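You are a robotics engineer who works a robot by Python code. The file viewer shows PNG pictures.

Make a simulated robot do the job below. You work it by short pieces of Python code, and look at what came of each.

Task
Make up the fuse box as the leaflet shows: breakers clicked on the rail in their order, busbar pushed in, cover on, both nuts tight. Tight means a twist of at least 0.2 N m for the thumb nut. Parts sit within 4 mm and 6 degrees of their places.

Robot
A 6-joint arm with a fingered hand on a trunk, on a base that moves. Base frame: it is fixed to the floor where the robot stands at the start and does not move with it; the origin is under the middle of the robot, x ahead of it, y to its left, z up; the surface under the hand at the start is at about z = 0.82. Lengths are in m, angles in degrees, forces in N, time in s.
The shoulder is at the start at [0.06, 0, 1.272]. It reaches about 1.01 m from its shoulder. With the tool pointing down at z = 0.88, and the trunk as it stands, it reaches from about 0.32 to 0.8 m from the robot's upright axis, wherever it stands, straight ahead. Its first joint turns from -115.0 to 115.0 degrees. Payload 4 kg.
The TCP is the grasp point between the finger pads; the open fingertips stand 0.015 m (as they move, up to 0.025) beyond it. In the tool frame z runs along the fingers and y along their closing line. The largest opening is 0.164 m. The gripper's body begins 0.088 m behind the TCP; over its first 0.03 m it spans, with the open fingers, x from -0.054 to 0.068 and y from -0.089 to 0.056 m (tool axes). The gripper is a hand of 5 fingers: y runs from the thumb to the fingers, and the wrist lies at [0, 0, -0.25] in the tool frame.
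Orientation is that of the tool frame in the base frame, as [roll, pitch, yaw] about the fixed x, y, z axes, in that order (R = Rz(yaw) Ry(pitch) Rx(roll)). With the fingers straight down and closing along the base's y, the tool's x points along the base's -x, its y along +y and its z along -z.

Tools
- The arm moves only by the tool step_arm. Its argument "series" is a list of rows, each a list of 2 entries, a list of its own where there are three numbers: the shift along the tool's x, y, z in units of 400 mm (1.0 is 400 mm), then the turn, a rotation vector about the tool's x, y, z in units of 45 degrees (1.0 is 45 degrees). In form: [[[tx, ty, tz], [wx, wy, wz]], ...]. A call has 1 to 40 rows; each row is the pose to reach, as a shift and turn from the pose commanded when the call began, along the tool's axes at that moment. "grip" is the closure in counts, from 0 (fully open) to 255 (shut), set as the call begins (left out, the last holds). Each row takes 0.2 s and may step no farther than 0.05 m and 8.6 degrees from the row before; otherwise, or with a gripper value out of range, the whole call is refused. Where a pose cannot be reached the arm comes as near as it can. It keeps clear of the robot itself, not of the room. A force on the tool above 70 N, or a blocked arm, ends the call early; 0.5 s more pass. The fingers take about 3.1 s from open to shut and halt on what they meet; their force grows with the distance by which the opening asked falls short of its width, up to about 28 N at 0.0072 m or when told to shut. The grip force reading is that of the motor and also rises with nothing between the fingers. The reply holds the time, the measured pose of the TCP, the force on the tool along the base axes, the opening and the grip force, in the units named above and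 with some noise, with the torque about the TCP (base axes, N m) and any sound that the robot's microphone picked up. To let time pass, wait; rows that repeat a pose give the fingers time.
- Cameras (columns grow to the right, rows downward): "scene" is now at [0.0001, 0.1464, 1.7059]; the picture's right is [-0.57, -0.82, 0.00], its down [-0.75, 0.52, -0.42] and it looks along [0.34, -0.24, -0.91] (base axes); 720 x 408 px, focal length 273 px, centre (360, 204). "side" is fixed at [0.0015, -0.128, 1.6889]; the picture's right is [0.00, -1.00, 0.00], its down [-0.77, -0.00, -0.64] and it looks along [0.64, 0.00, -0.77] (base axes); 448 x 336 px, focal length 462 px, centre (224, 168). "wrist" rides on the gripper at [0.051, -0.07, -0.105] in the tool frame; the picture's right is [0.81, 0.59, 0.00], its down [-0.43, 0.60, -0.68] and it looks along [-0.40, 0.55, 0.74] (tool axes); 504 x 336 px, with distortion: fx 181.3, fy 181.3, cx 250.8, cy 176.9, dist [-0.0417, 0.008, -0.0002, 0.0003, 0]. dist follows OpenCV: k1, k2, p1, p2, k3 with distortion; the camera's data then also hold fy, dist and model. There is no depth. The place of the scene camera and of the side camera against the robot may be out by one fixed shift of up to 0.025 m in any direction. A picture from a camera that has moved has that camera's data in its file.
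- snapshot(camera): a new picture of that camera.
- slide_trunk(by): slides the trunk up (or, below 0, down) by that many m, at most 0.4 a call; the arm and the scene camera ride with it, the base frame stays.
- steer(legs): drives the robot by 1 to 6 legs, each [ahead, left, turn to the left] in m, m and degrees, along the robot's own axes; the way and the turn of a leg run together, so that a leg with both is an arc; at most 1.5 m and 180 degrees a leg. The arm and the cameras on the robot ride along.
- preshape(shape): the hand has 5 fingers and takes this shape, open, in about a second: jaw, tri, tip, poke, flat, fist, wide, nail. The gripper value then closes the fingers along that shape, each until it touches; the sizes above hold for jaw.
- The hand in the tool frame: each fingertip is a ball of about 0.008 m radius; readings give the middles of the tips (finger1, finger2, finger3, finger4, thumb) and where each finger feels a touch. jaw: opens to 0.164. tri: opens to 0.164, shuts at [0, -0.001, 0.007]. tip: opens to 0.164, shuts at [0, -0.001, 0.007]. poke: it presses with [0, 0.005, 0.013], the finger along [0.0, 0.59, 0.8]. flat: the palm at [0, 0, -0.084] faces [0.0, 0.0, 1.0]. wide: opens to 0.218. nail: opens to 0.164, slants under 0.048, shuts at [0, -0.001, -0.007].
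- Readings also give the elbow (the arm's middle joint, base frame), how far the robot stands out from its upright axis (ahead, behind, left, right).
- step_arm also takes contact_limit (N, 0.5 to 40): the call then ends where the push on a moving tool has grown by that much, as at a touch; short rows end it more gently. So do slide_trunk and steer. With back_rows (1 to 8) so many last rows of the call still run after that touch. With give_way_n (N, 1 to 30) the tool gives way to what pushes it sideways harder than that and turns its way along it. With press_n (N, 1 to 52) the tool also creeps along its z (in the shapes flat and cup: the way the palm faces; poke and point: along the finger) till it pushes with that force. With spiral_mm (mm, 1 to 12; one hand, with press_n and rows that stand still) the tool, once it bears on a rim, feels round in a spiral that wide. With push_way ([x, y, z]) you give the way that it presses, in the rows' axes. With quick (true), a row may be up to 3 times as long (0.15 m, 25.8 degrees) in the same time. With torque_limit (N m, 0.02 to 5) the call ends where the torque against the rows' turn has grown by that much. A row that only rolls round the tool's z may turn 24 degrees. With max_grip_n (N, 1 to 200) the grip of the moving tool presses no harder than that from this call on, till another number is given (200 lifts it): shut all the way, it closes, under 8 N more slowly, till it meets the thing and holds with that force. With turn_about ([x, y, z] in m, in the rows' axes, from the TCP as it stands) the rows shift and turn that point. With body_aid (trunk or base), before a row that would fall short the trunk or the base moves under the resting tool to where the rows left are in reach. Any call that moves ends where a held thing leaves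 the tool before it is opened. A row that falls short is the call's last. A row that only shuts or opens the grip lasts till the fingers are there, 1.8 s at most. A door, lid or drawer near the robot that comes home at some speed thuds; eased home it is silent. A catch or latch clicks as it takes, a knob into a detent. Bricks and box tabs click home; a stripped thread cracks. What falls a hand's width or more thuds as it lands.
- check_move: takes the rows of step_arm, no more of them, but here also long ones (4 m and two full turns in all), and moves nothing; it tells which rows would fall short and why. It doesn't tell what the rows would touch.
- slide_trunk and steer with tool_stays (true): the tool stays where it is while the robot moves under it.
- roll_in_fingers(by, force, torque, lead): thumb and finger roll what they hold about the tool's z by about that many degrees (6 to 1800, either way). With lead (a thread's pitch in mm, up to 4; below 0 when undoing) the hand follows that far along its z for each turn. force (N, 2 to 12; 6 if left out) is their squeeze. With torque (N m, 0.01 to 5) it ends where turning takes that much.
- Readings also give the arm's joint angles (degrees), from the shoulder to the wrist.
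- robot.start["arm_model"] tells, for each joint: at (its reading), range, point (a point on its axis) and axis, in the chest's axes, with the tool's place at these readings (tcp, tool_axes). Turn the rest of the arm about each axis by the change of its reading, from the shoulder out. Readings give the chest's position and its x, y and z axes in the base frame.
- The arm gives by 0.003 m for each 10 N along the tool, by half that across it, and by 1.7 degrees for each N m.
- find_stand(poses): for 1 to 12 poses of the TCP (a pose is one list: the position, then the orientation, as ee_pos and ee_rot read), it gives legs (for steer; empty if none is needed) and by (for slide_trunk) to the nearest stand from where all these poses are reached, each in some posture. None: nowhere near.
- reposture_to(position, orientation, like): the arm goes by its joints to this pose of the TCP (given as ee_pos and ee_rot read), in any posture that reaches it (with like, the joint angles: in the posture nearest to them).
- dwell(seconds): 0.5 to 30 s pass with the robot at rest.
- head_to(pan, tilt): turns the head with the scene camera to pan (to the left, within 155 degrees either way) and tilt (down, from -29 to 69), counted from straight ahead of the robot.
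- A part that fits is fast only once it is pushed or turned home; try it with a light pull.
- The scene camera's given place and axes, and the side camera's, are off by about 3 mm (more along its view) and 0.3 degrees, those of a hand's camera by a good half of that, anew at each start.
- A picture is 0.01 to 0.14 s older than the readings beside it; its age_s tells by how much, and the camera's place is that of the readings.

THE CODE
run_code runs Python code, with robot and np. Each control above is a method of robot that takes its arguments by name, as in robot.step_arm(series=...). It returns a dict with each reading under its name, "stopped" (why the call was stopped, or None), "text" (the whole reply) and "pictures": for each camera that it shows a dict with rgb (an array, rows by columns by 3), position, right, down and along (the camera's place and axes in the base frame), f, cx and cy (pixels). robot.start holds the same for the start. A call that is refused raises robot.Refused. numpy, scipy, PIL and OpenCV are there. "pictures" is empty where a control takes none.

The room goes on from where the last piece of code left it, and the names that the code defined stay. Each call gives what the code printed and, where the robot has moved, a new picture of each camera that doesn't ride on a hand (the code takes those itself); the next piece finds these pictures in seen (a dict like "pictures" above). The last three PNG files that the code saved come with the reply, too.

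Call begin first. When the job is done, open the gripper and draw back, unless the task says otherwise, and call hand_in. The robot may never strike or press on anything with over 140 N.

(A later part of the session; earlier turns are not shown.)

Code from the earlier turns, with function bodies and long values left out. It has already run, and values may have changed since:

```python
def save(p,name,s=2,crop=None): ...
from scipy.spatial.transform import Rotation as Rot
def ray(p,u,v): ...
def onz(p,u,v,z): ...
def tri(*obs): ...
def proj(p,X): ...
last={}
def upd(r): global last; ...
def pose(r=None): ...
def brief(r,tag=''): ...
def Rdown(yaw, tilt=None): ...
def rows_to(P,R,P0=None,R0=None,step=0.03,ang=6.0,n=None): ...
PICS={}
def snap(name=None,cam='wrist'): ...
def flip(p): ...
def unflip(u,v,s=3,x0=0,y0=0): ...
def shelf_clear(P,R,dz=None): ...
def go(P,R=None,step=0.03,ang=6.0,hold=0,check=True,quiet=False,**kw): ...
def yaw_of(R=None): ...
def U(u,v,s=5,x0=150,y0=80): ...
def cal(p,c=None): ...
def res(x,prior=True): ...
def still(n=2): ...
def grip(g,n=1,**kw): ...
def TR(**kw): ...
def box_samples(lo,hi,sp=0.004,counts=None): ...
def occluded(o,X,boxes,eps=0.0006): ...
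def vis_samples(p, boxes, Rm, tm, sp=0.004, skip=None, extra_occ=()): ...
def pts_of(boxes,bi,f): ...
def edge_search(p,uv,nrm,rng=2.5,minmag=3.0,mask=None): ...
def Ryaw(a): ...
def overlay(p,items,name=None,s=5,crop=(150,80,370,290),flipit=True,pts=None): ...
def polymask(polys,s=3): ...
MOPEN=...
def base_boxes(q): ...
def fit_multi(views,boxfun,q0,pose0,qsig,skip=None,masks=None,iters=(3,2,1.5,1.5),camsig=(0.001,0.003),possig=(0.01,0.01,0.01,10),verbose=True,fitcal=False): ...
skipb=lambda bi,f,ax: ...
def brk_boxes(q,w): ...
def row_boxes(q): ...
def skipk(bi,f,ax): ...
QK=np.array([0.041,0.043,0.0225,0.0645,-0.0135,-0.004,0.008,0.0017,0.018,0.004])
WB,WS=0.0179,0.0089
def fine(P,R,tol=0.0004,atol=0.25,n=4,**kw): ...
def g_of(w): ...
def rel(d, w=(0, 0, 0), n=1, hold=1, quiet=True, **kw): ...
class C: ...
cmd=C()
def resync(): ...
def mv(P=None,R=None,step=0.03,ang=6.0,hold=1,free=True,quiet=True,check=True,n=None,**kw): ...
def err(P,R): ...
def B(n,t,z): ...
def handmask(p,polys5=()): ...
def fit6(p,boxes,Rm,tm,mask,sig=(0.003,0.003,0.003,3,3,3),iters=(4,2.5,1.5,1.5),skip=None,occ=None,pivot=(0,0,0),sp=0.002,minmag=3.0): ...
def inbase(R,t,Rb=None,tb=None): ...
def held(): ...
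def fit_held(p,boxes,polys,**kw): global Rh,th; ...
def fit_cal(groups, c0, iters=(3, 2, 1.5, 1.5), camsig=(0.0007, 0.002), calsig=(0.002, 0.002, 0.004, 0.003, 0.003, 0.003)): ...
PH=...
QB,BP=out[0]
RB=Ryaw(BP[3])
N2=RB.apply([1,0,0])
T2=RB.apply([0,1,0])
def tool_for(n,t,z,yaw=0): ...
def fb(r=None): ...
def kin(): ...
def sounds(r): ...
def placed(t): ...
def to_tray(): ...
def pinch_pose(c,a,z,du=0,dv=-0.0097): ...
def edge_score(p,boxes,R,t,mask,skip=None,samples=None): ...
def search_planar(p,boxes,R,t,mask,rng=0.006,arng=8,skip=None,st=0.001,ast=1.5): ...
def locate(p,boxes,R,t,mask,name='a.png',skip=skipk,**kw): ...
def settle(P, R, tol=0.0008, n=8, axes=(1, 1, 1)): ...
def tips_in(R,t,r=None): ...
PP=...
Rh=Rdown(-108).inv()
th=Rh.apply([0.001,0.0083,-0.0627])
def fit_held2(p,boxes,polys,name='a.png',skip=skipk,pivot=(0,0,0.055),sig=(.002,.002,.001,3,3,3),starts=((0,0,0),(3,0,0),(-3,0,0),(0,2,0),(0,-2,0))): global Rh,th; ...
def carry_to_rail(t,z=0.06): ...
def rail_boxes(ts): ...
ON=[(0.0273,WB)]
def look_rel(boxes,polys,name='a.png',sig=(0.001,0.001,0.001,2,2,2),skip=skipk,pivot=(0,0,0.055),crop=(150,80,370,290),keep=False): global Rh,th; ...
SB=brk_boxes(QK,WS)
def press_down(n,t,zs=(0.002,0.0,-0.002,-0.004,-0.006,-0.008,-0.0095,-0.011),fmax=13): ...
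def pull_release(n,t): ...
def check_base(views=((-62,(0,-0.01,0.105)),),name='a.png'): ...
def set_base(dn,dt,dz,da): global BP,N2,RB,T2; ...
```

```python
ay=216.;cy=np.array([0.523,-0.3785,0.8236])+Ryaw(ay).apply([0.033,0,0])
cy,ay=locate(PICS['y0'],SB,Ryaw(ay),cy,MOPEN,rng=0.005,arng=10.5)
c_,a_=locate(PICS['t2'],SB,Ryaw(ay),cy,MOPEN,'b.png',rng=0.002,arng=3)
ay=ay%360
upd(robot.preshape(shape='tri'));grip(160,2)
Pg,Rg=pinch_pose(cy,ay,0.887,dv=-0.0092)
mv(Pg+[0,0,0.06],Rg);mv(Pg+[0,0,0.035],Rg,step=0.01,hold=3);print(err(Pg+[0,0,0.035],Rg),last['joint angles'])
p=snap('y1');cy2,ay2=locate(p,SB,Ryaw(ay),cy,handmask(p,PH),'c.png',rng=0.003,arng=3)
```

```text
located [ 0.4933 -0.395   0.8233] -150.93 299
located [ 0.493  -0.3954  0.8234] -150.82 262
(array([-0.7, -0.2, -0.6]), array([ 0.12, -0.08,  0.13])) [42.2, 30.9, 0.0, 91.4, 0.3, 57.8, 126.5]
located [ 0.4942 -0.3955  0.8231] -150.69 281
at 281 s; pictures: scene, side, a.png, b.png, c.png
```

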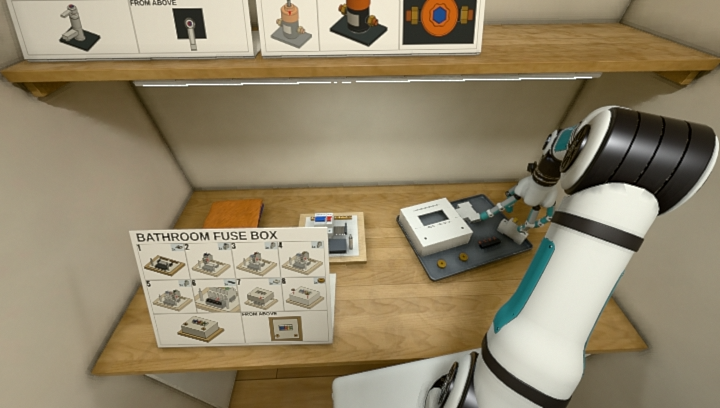

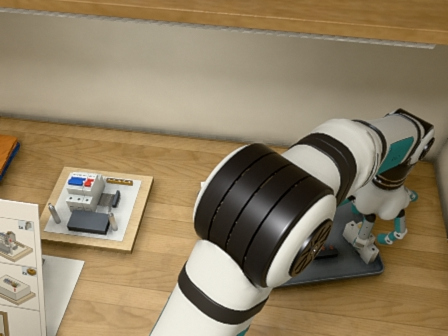

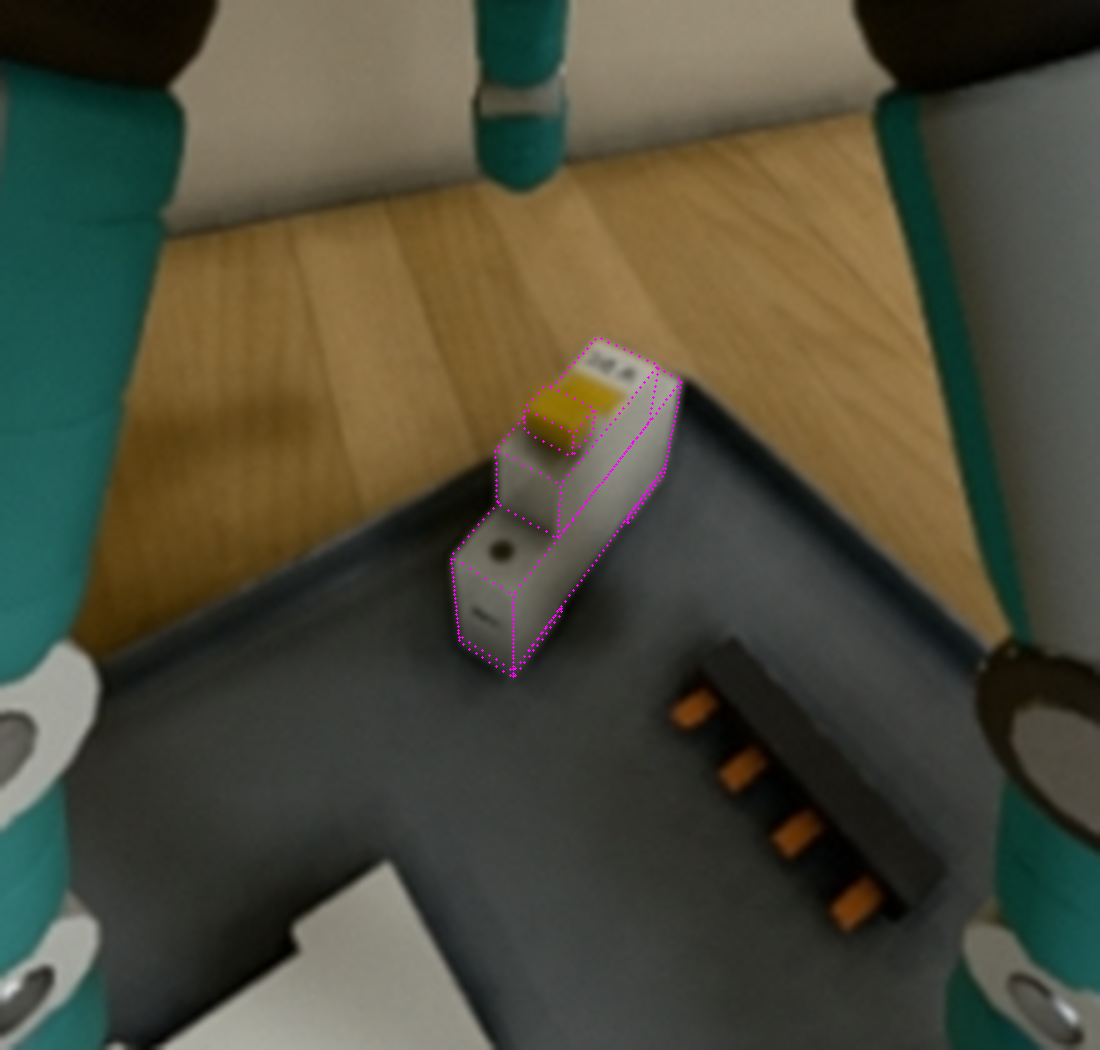

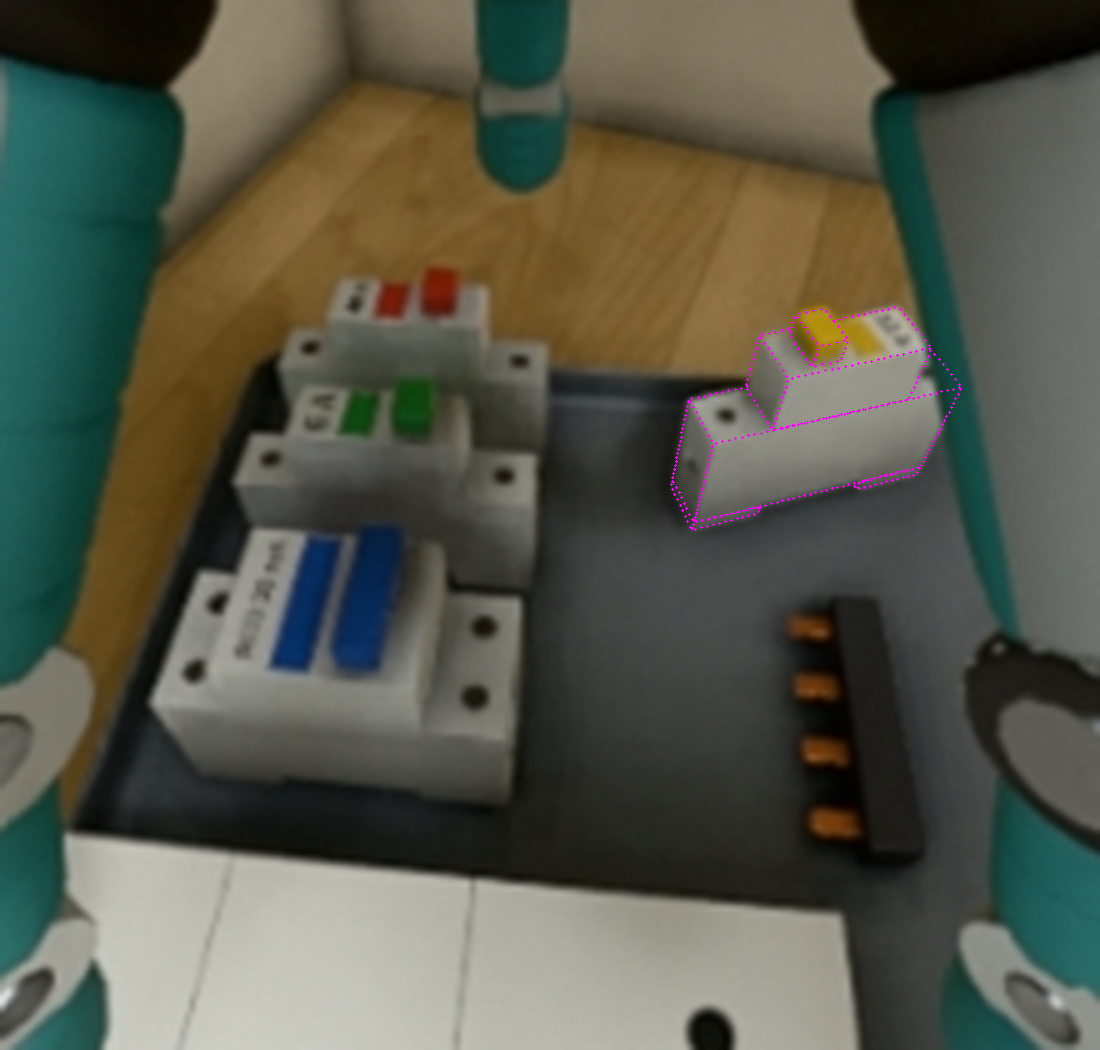

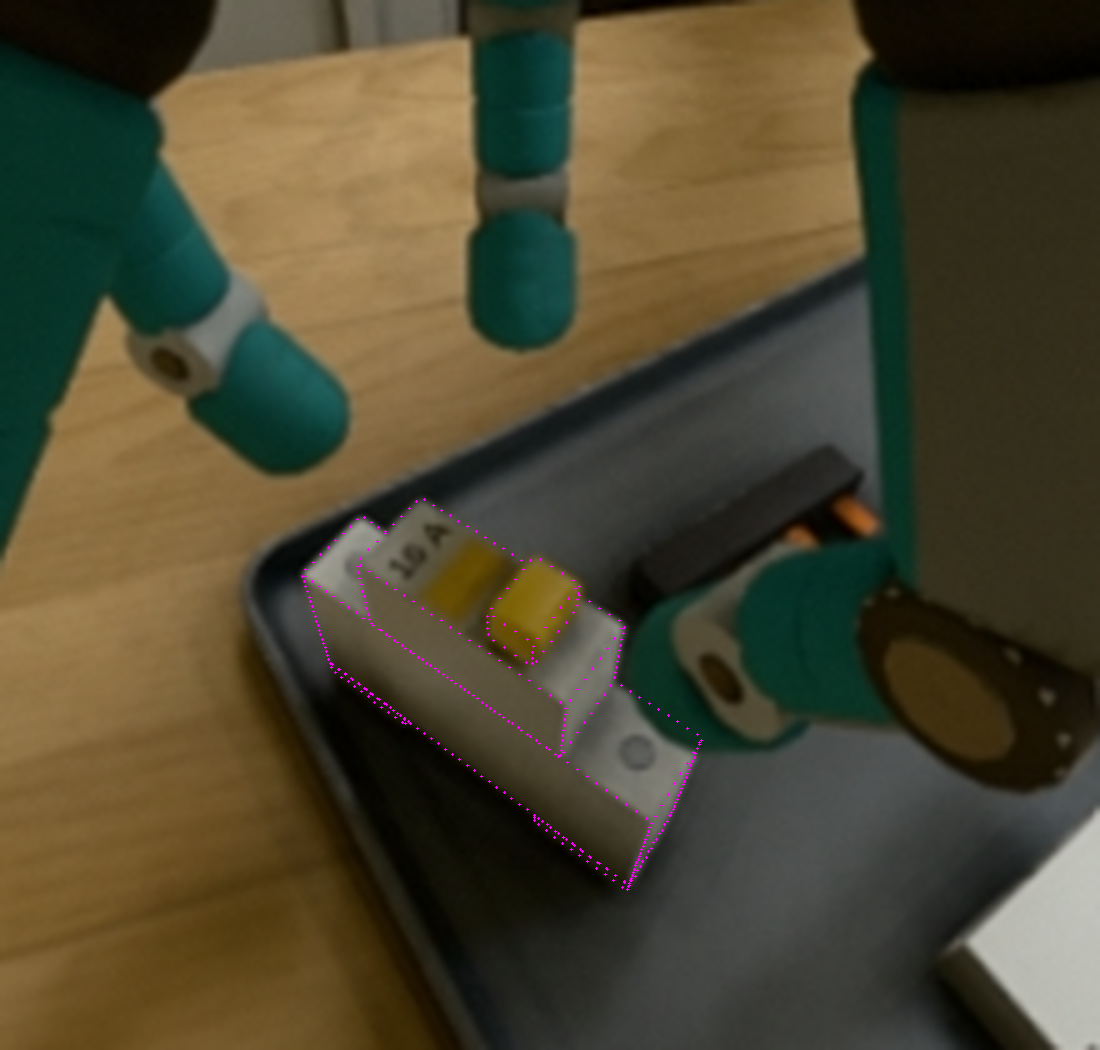

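```python
def pick_breaker(c,a,zb=0.8236,dv=-0.0105,lift=0.075,force=13):
    global Rh,th
    Pg,Rg=pinch_pose(c,a,zb+0.0634,dv=dv)
    mv(Pg+[0,0,0.03],Rg,step=0.01);r=mv(Pg,Rg,step=0.005,contact_limit=3)
    if r['stopped']: return
    settle(Pg,Rg,n=5)
    p=snap();c2,a2=locate(p,SB,Ryaw(a),c,handmask(p,PH),'a.png',rng=0.002,arng=3)
    tp=tips_in(Ryaw(a2),c2);print(tp[[1,4]])
    if abs(tp[[1,4],1].mean())>3 or abs(tp[[1,4],0].mean())>3: print('off');return
    r=grip(g_of(0.033),4,max_grip_n=force);brief(r)
    P,R=pose();Rh=R.inv()*Ryaw(a2);th=R.inv().apply(c2-P)+[-0.001,0.001,0]
    r=mv(cmd.P+[0,0,0.012],step=0.004,quiet=False,hold=3)
    r=mv(cmd.P+[0,0,lift-0.012],step=0.01,quiet=False,hold=3)
    p=snap();R2,t2=fit_held2(p,SB,PP,'b.png');print(tips_in(R2,t2))
pick_breaker((cy+cy2)/2,ay2)
```

```text
settled [0.1 0.6 0.1] [-0.2  -0.04 -0.11] 1
located [ 0.4935 -0.3948  0.8236] -150.55 223
[[ 35.7   2.   56.6]
 [-36.4   1.3  56.5]]
 ee_pos=[0.4889, -0.3847, 0.8871] ee_rot=[179.9, -0.2, -78.8] ft_force=[-0.7, -0.6, -0.1] ft_torque=[0.0, 0.01, -0.02] gripper_width=0.0439 finger_force=12.7 
    > mean force: [0.13, -0.19, 0.07]
    > touch: [-, [0.0144, 0.0214, 0.0057], -, -, [0.0012, -0.0217, 0.005]]
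    > joints allow a turn about the tool's z of: [40.0, -300.0]
 ee_pos=[0.4881, -0.3861, 0.8993] ee_rot=[180.0, -0.2, -78.8] ft_force=[1.1, 0.4, -1.5] ft_torque=[0.02, -0.02, -0.03] gripper_width=0.0411 finger_force=13.3 
    > mean force: [0.12, 0.14, -1.23]
    > touch: [-, [0.0161, 0.0204, 0.0067], -, -, [0.0019, -0.0229, 0.0065]]
    > joints allow a turn about the tool's z of: [40.0, -300.0]
 ee_pos=[0.4887, -0.3873, 0.9611] ee_rot=[180.0, -0.2, -78.8] ft_force=[0.0, -0.5, -1.3] ft_torque=[0.0, 0.01, -0.01] gripper_width=0.0411 finger_force=13.1 
    > mean force: [-0.35, 0.07, -0.88]
    > touch: [-, [0.016, 0.0206, 0.007], -, -, [0.0026, -0.0229, 0.0065]]
    > joints allow a turn about the tool's z of: [40.0, -300.0]
score 6.66 th [ 8.6 -2.6 61.7] world euler [   0.52    1.37 -150.87]
[[ -1.3  96.8  61.7]
 [ 28.7   0.2  55. ]
 [  8.5 -21.8  59.8]
 [-62.6 -93.3  59.6]
 [-27.6  -0.1  55.4]]
at 289 s; pictures: scene, side, a.png, b.png
```

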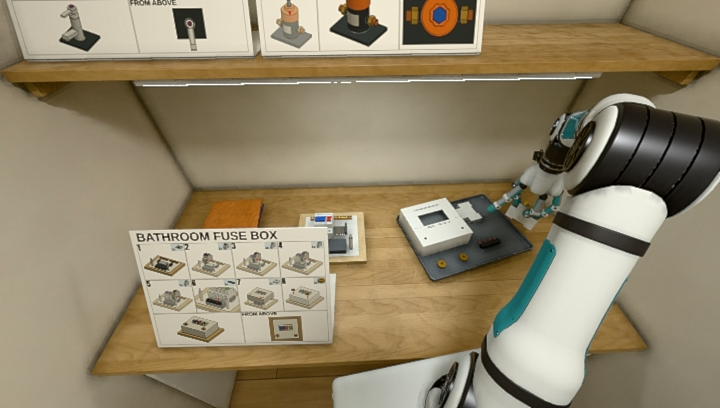

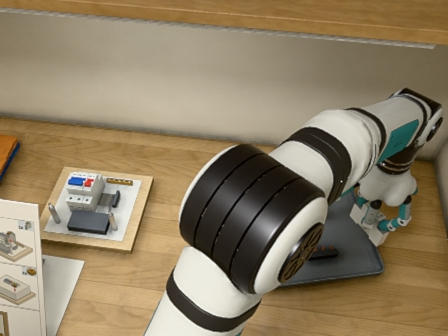

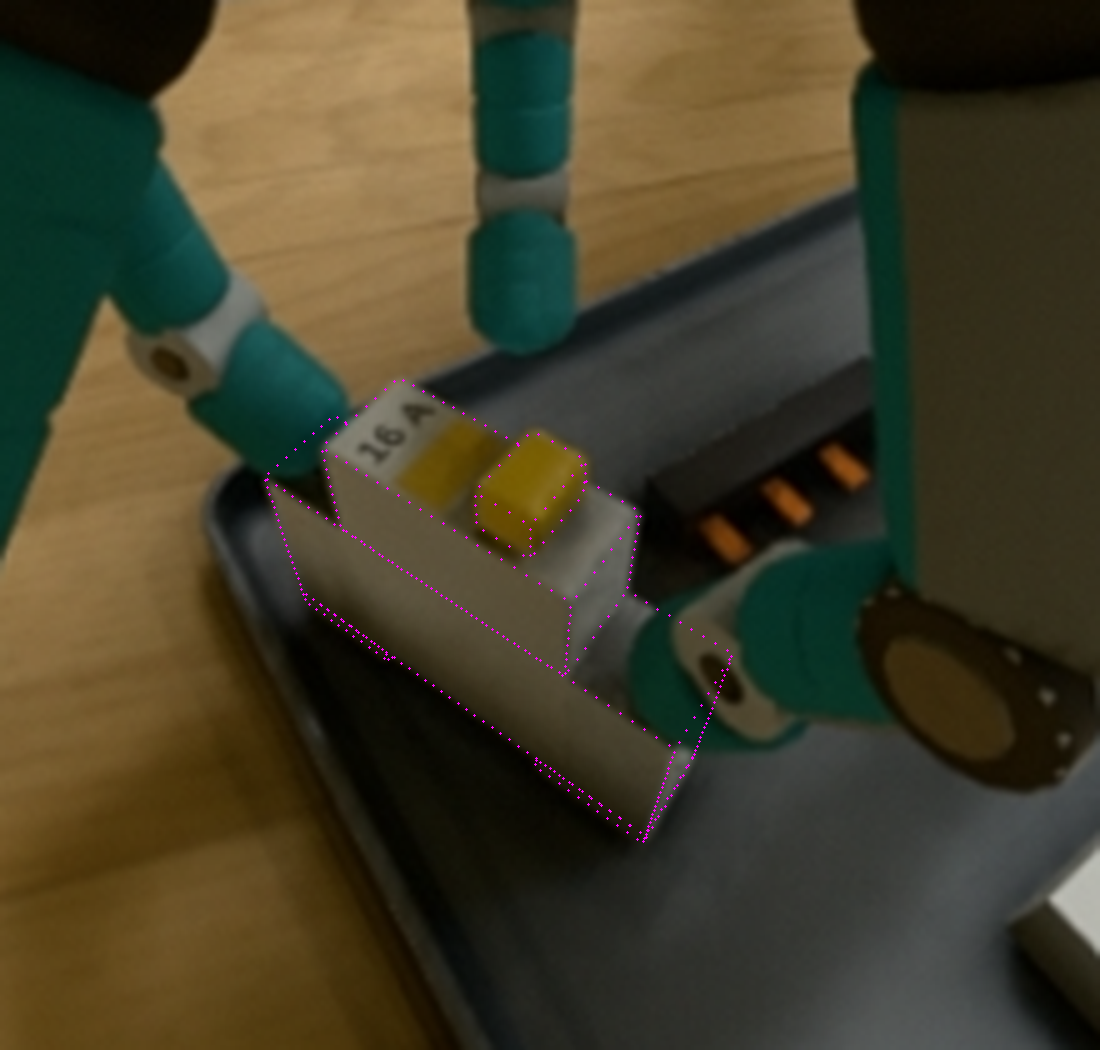

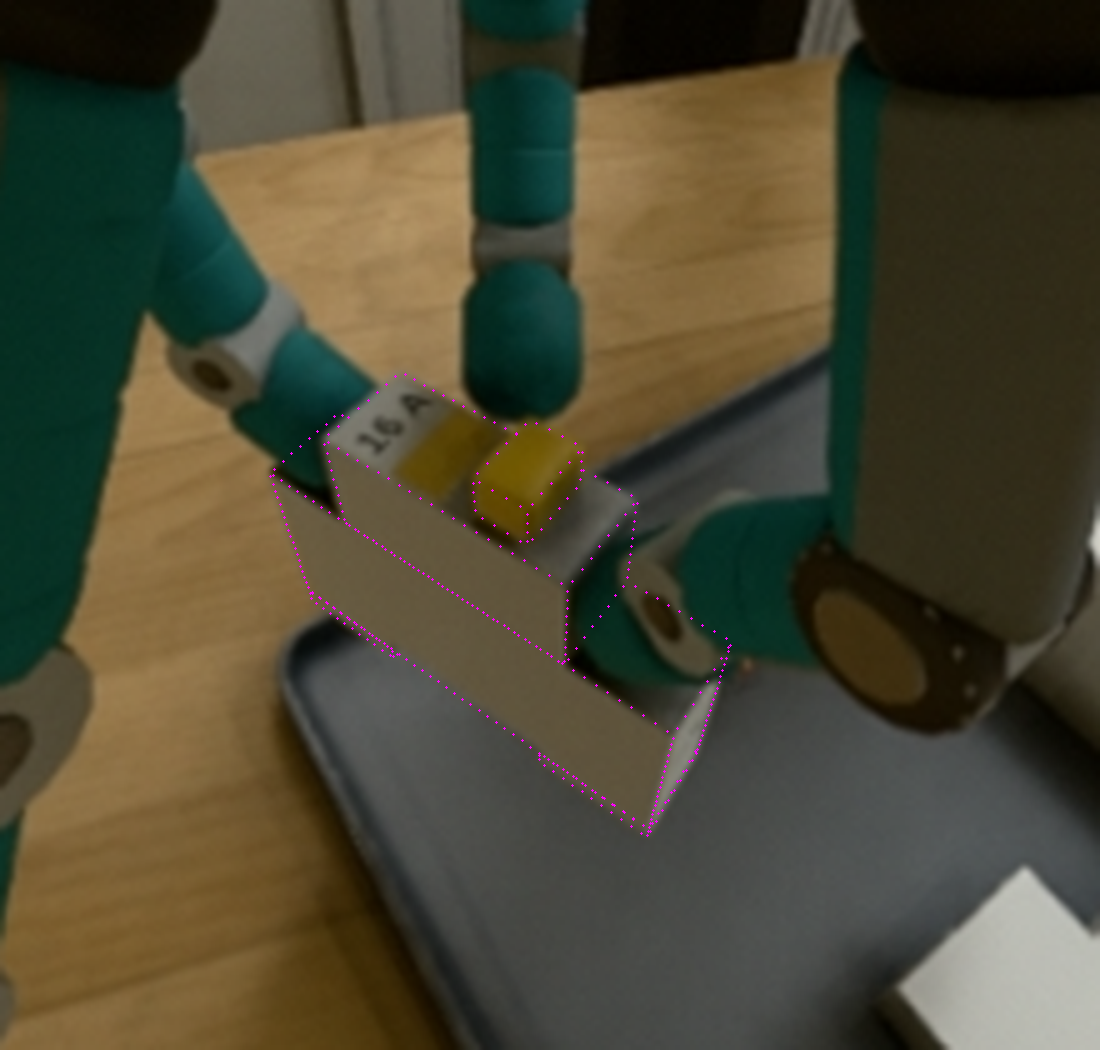

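```python
mv((0.49,-0.36,0.975),Rdown(-200),ang=5,step=0.02)
P,R=tool_for(0,-0.027,0.06)
mv((0.51,-0.25,0.975),R,ang=5,step=0.02)
mv((0.555,-0.05,0.972),R,step=0.025)
mv(tool_for(-0.005,-0.11,0.06)[0],R,step=0.025);mv(P,R,step=0.02,hold=3)
p=snap();R2,t2=fit_held2(p,SB,PP,'b.png');o=look_rel(SB,PP,None)
mv(*tool_for(0,-0.025,0.03),step=0.006,contact_limit=3,hold=2);o=look_rel(SB,PP)
```

```text
score 8.25 th [ 9.8  0.7 63.8] world euler [-0.65 -1.85 -7.32]
kin [  2.2 -27.2  58.5] [-0.64 -1.85  0.7 ] | vis rel [  1.  -28.   58.8] [-0.64 -1.87  0.69] | base [ 1.2  0.8 -0.7] [0.09 0.09 0.04] 220 905
kin [  0.6 -24.4  30.8] [-0.11 -0.24  0.31] | vis rel [ -2.7 -25.8  31.6] [-0.17  0.34 -1.1 ] | base [ 1.3 -0.4 -0.9] [ 0.08  0.04 -0.02] 201 840
at 304 s; pictures: scene, side, b.png, a.png
```

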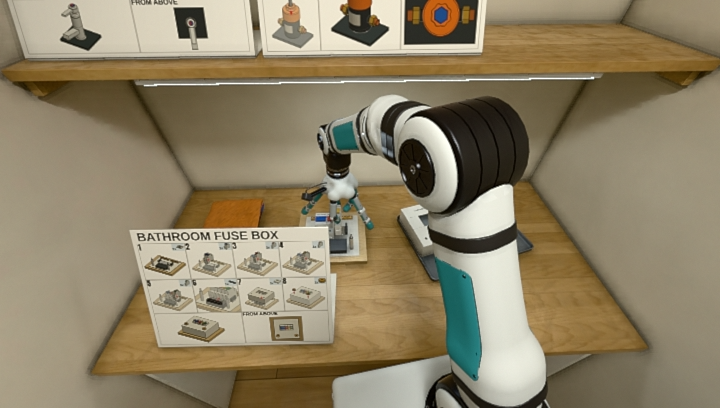

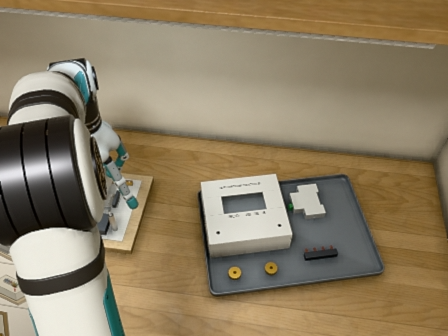

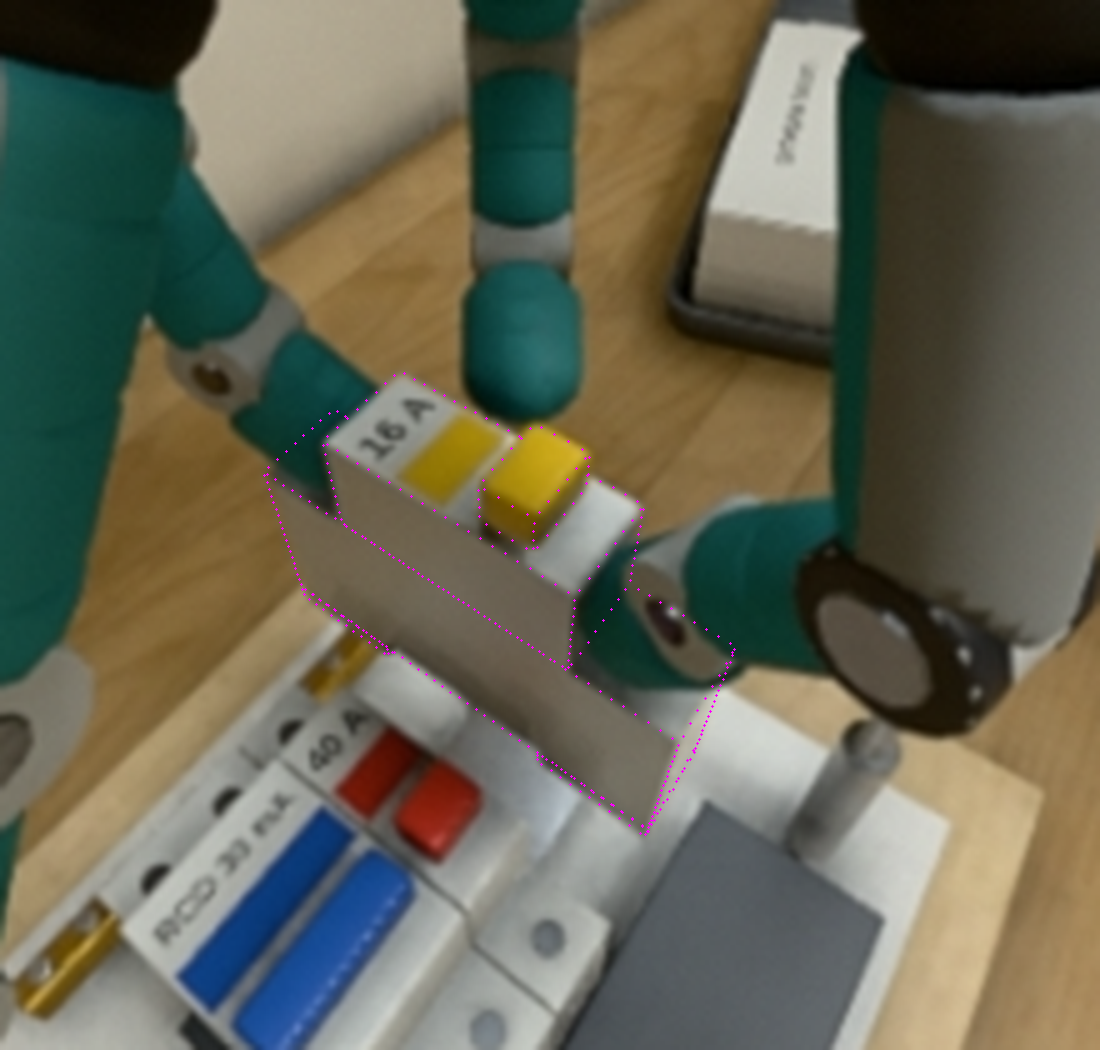

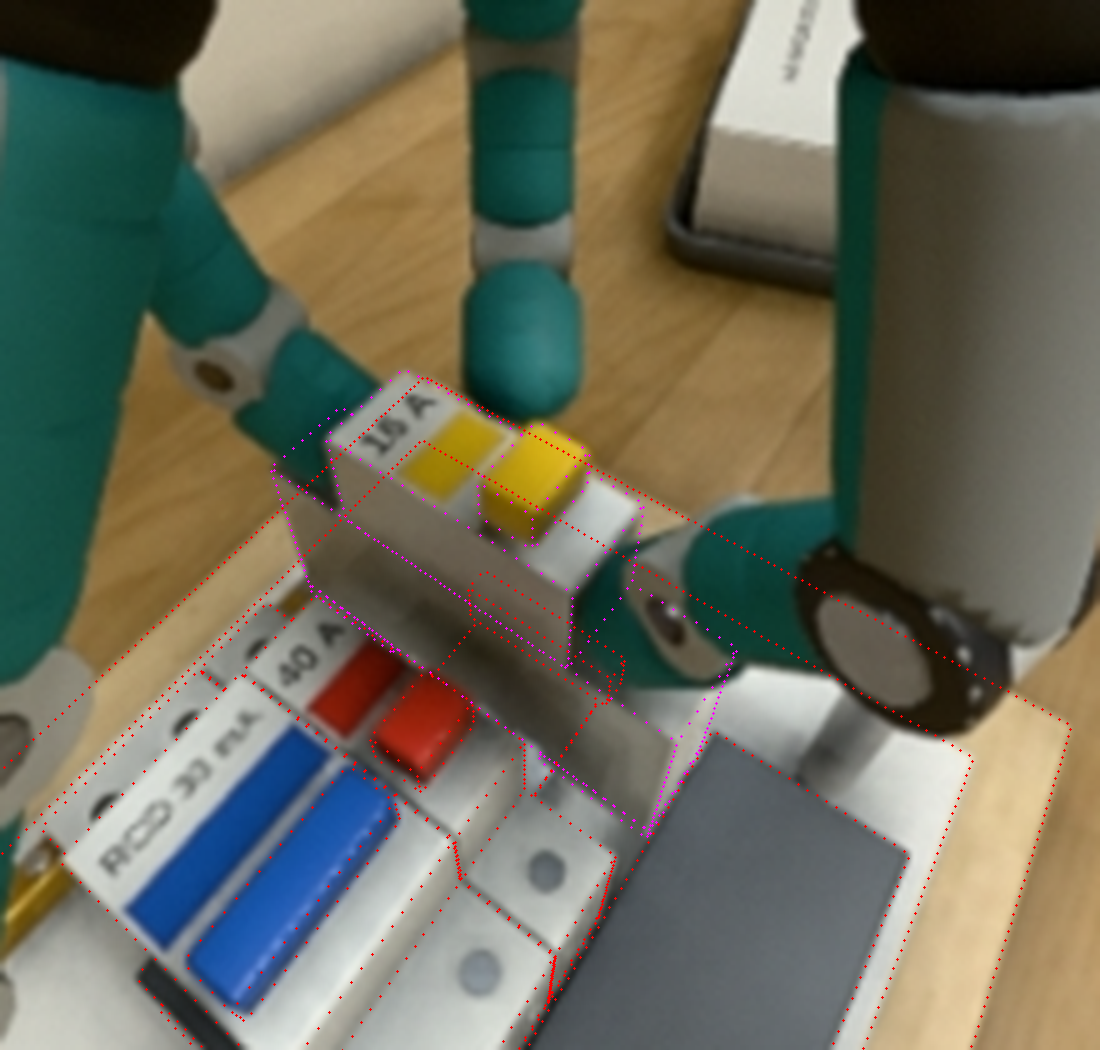

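```python
p=snap();R2,t2=fit_held2(p,SB,PP,None,sig=(.001,.001,.001,1,1,1),starts=((0,0,0),))
mv(*tool_for(0.0005,-0.024,0.016),step=0.004,contact_limit=3,hold=2);o=look_rel(SB,PP,None)
mv(*tool_for(0.0005,-0.023,0.005),step=0.003,contact_limit=2.5,hold=3);print(fb());o=look_rel(SB,PP,None)
for t in (-0.021,-0.0195,-0.018):
    r=mv(*tool_for(0.0005,t,0.004),hold=4,free=False);print(t,fb(r),r['ft_torque']);o=look_rel(SB,PP)
```

```text
score 8.47 th [ 7.5 -0.5 64.1] world euler [-0.1   0.41 -9.02]
kin [  0.8 -24.8  14.5] [-0.19  0.12  0.01] | vis rel [  0.5 -23.6  15.3] [ 0.19 -0.1   0.19] | base [-0.2 -0.5 -0.4] [-0.01  0.03  0.04] 162 823
[ 0.2  0.2 -1. ]
kin [ -0.3 -22.7   4.7] [-0.19  0.12  0.01] | vis rel [ -0.  -22.1   4.9] [ 0.33 -0.18  0.64] | base [-0.6  0.2 -0.2] [0.08 0.15 0.05] 111 809
-0.021 [ 0.1  0.1 -0.8] [-0.04, -0.03, -0.02]
kin [ -1.  -21.9   2.2] [-0.19  0.12  0.01] | vis rel [ -2.2 -20.5   1.5] [ 0.83 -0.23  0.82] | base [ 1.1 -0.   0.3] [0.15 0.16 0.02] 104 825
-0.0195 [ 0.1  0.1 -0.9] [-0.03, -0.01, -0.01]
kin [  0.3 -19.8   3.2] [-0.19  0.12  0.01] | vis rel [  0.2 -18.4   3.2] [ 0.3  -0.29  0.62] | base [ 0.2 -0.4 -0.7] [0.01 0.15 0.09] 103 863
-0.018 [-0.7 -1.7 -0.8] [-0.04, -0.01, -0.02]
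kin [  1.3 -18.7   4.2] [-0.19  0.12  0.01] | vis rel [  0.7 -18.1   3.9] [-0.09 -0.19 -0.02] | base [ 0.3  0.2 -0.6] [0.06 0.12 0.03] 108 891
at 310 s; pictures: scene, side, a.png
```

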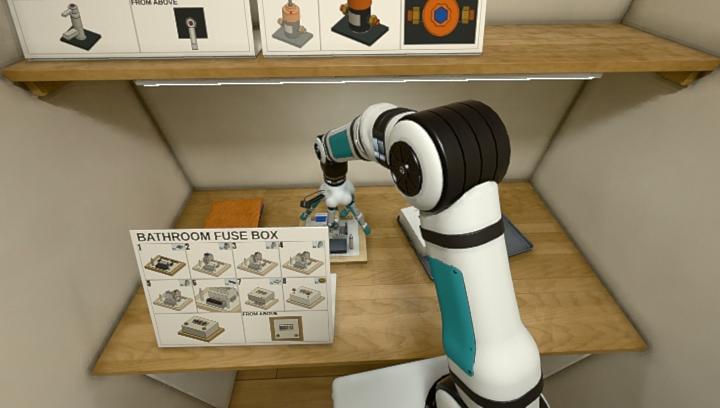

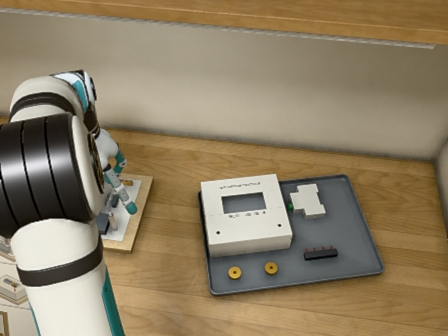

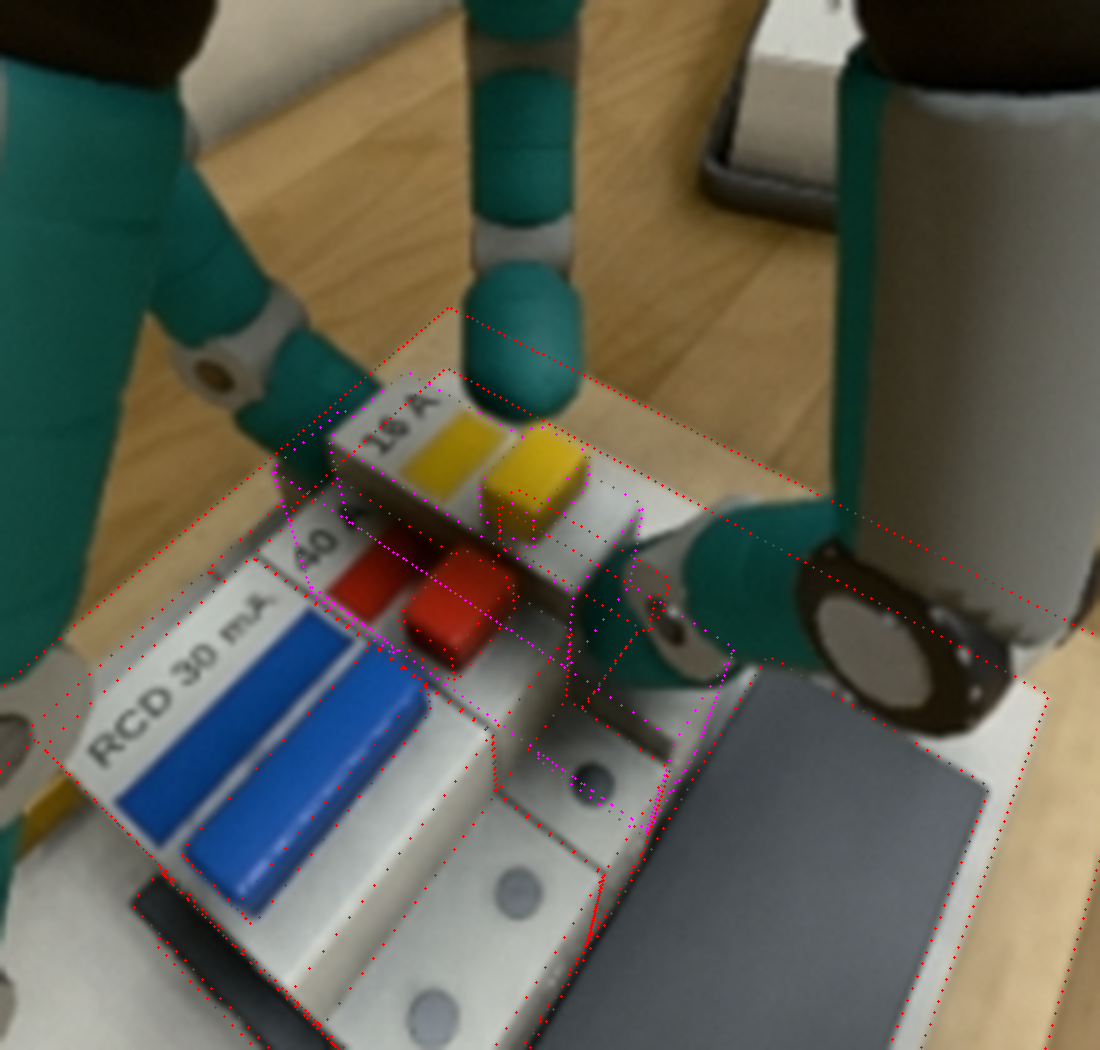

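```python
r=press_down(0.0002,-0.0183)
p=snap();save(flip(p),'a.png',5,(150,80,370,290))
```

```text
0.002 [  0.8 -18.6   1.8] [-0.12 -0.   -0.09] [ 0.2 -1.7 -0.5] [-0.01, -0.01, -0.01] []
0.0 [  0.8 -18.9  -1. ] [-0.19  0.12 -0.09] [ 0.2 -1.1 -0.6] [-0.01, -0.02, -0.03] []
-0.002 [ -1.2 -20.2  -1.8] [-0.19  0.12 -0.09] [ 0.1 -0.6 -0.6] [-0.02, -0.01, 0.03] []
-0.004 [ -1.  -18.5  -4. ] [-0.19  0.12  0.01] [ 0.2 -0.3 -0.9] [0.02, 0.01, -0.05] []
-0.006 [  0.2 -18.9  -4.9] [-0.09  0.09 -0.09] [ 0.  -0.8  1.1] [0.03, -0.01, -0.01] []
 ee_pos=[0.5967, 0.1518, 0.9049] ee_rot=[179.6, -0.2, 64.5] ft_force=[0.5, -1.3, 4.4] ft_torque=[0.03, -0.02, -0.02] gripper_width=0.0417 finger_force=13.2 
    > mean force: [0.5, -1.5, 4.04]
    > touch: [-, [0.0166, 0.0202, 0.0066], -, -, [0.0026, -0.0221, 0.0062]]
    > joints allow a turn about the tool's z of: [130.0, -210.0]
    > heard: snap
-0.008 [  0.2 -19.2  -5.2] [-0.09  0.09 -0.09] [ 0.7 -1.4  4. ] [0.03, -0.02, -0.02] ['heard: snap']
at 316 s; pictures: scene, side, a.png
```

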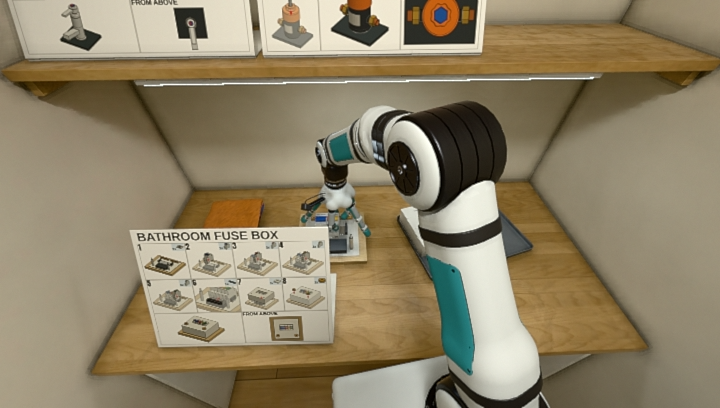

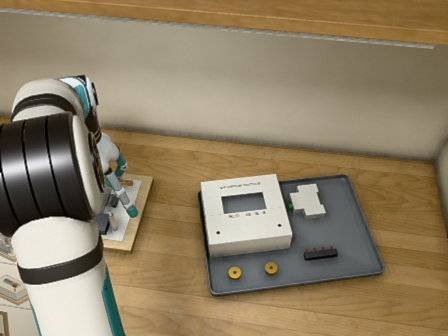

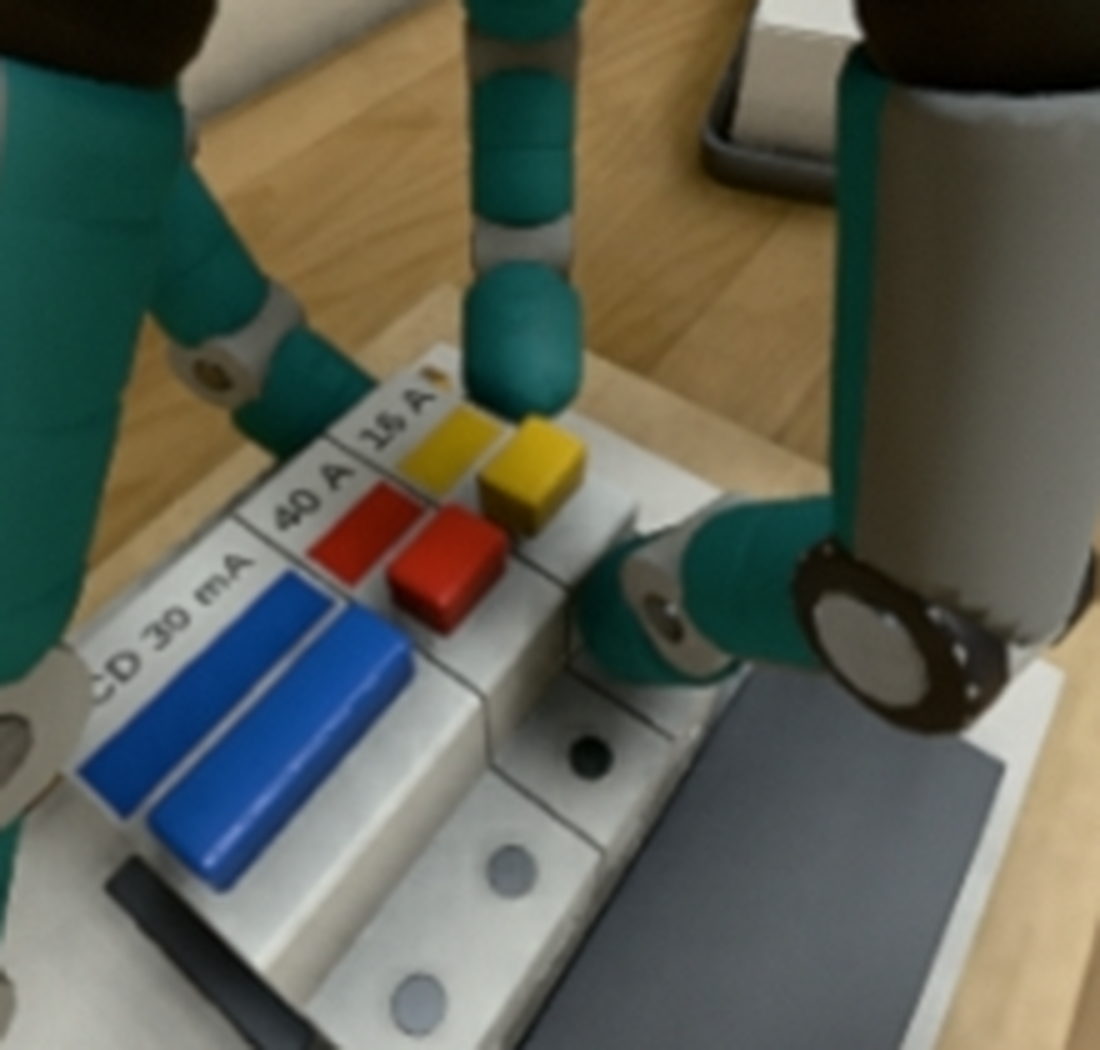

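```python
pull_release(0.0002,-0.019)
ON.append((-0.018,WS))
upd(robot.preshape(shape='jaw'))
o=check_base(((-62,(0,-0.02,0.11)),))
QK[9]=0.005;SB=brk_boxes(QK,WS)
# lying pose: breaker z -> tray +y, breaker y -> world -z
Rl=Ryaw(8.2)*Rot.from_euler('x',-90,degrees=True)
a=onz(cal(PICS['g1']),*U(492,836),0.8414);b=onz(cal(PICS['g1']),*U(822,709),0.8414);print(a,b)
cg=(a+b)/2-[0,0,WS]
for k,f in (('g1','b'),('g0','c')):
    R1,t1=search_planar(PICS[k],SB,Rl,cg,MOPEN,rng=0.003,arng=4.5,skip=skipk)
    R2,t2,n=fit6(PICS[k],SB,R1,t1,MOPEN,sig=(.002,.0004,.002,.1,2,.1),skip=skipk,iters=(2,1.5,1.5));print(t2,R2.as_euler('xyz',degrees=True))
    overlay(cal(PICS[k]),[(SB,R2,t2,(255,0,255))],f+'.png')
```

```text
-0.005 [  0.2 -19.3  -4.6] [-0.19  0.12 -0.09] [ 1.1 -1.1 -0.7] []
-0.003 [ -0.1 -20.8  -4.5] [-0.19  0.12 -0.09] [ 1.4  1.  -3.6] []
 ee_pos=[0.5958, 0.1503, 0.9054] ee_rot=[179.6, -0.2, 64.6] ft_force=[0.1, 0.5, -0.3] ft_torque=[-0.01, 0.02, 0.0] gripper_width=0.0618 finger_force=0.1 
    > mean force: [0.27, 0.14, -0.08]
    > joints allow a turn about the tool's z of: [130.0, -210.0]
 ee_pos=[0.5961, 0.1516, 0.9501] ee_rot=[179.6, -0.2, 64.6] ft_force=[0.3, 0.7, 1.1] ft_torque=[0.0, -0.02, -0.01] gripper_width=0.0618 finger_force=0.2 
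    > joints allow a turn about the tool's z of: [130.0, -210.0]
base [ 0.9 -0.4  0.3] [0.23 0.16 0.02]
[ 0.572  -0.3355  0.8414] [ 0.6523 -0.3232  0.8414]
[ 0.612  -0.3288  0.8328] [-89.9243  -0.0127   8.079 ]
[ 0.6102 -0.3277  0.8329] [-89.9964   0.0433   8.2959]
at 325 s; pictures: scene, side, a.png, b.png, c.png
```

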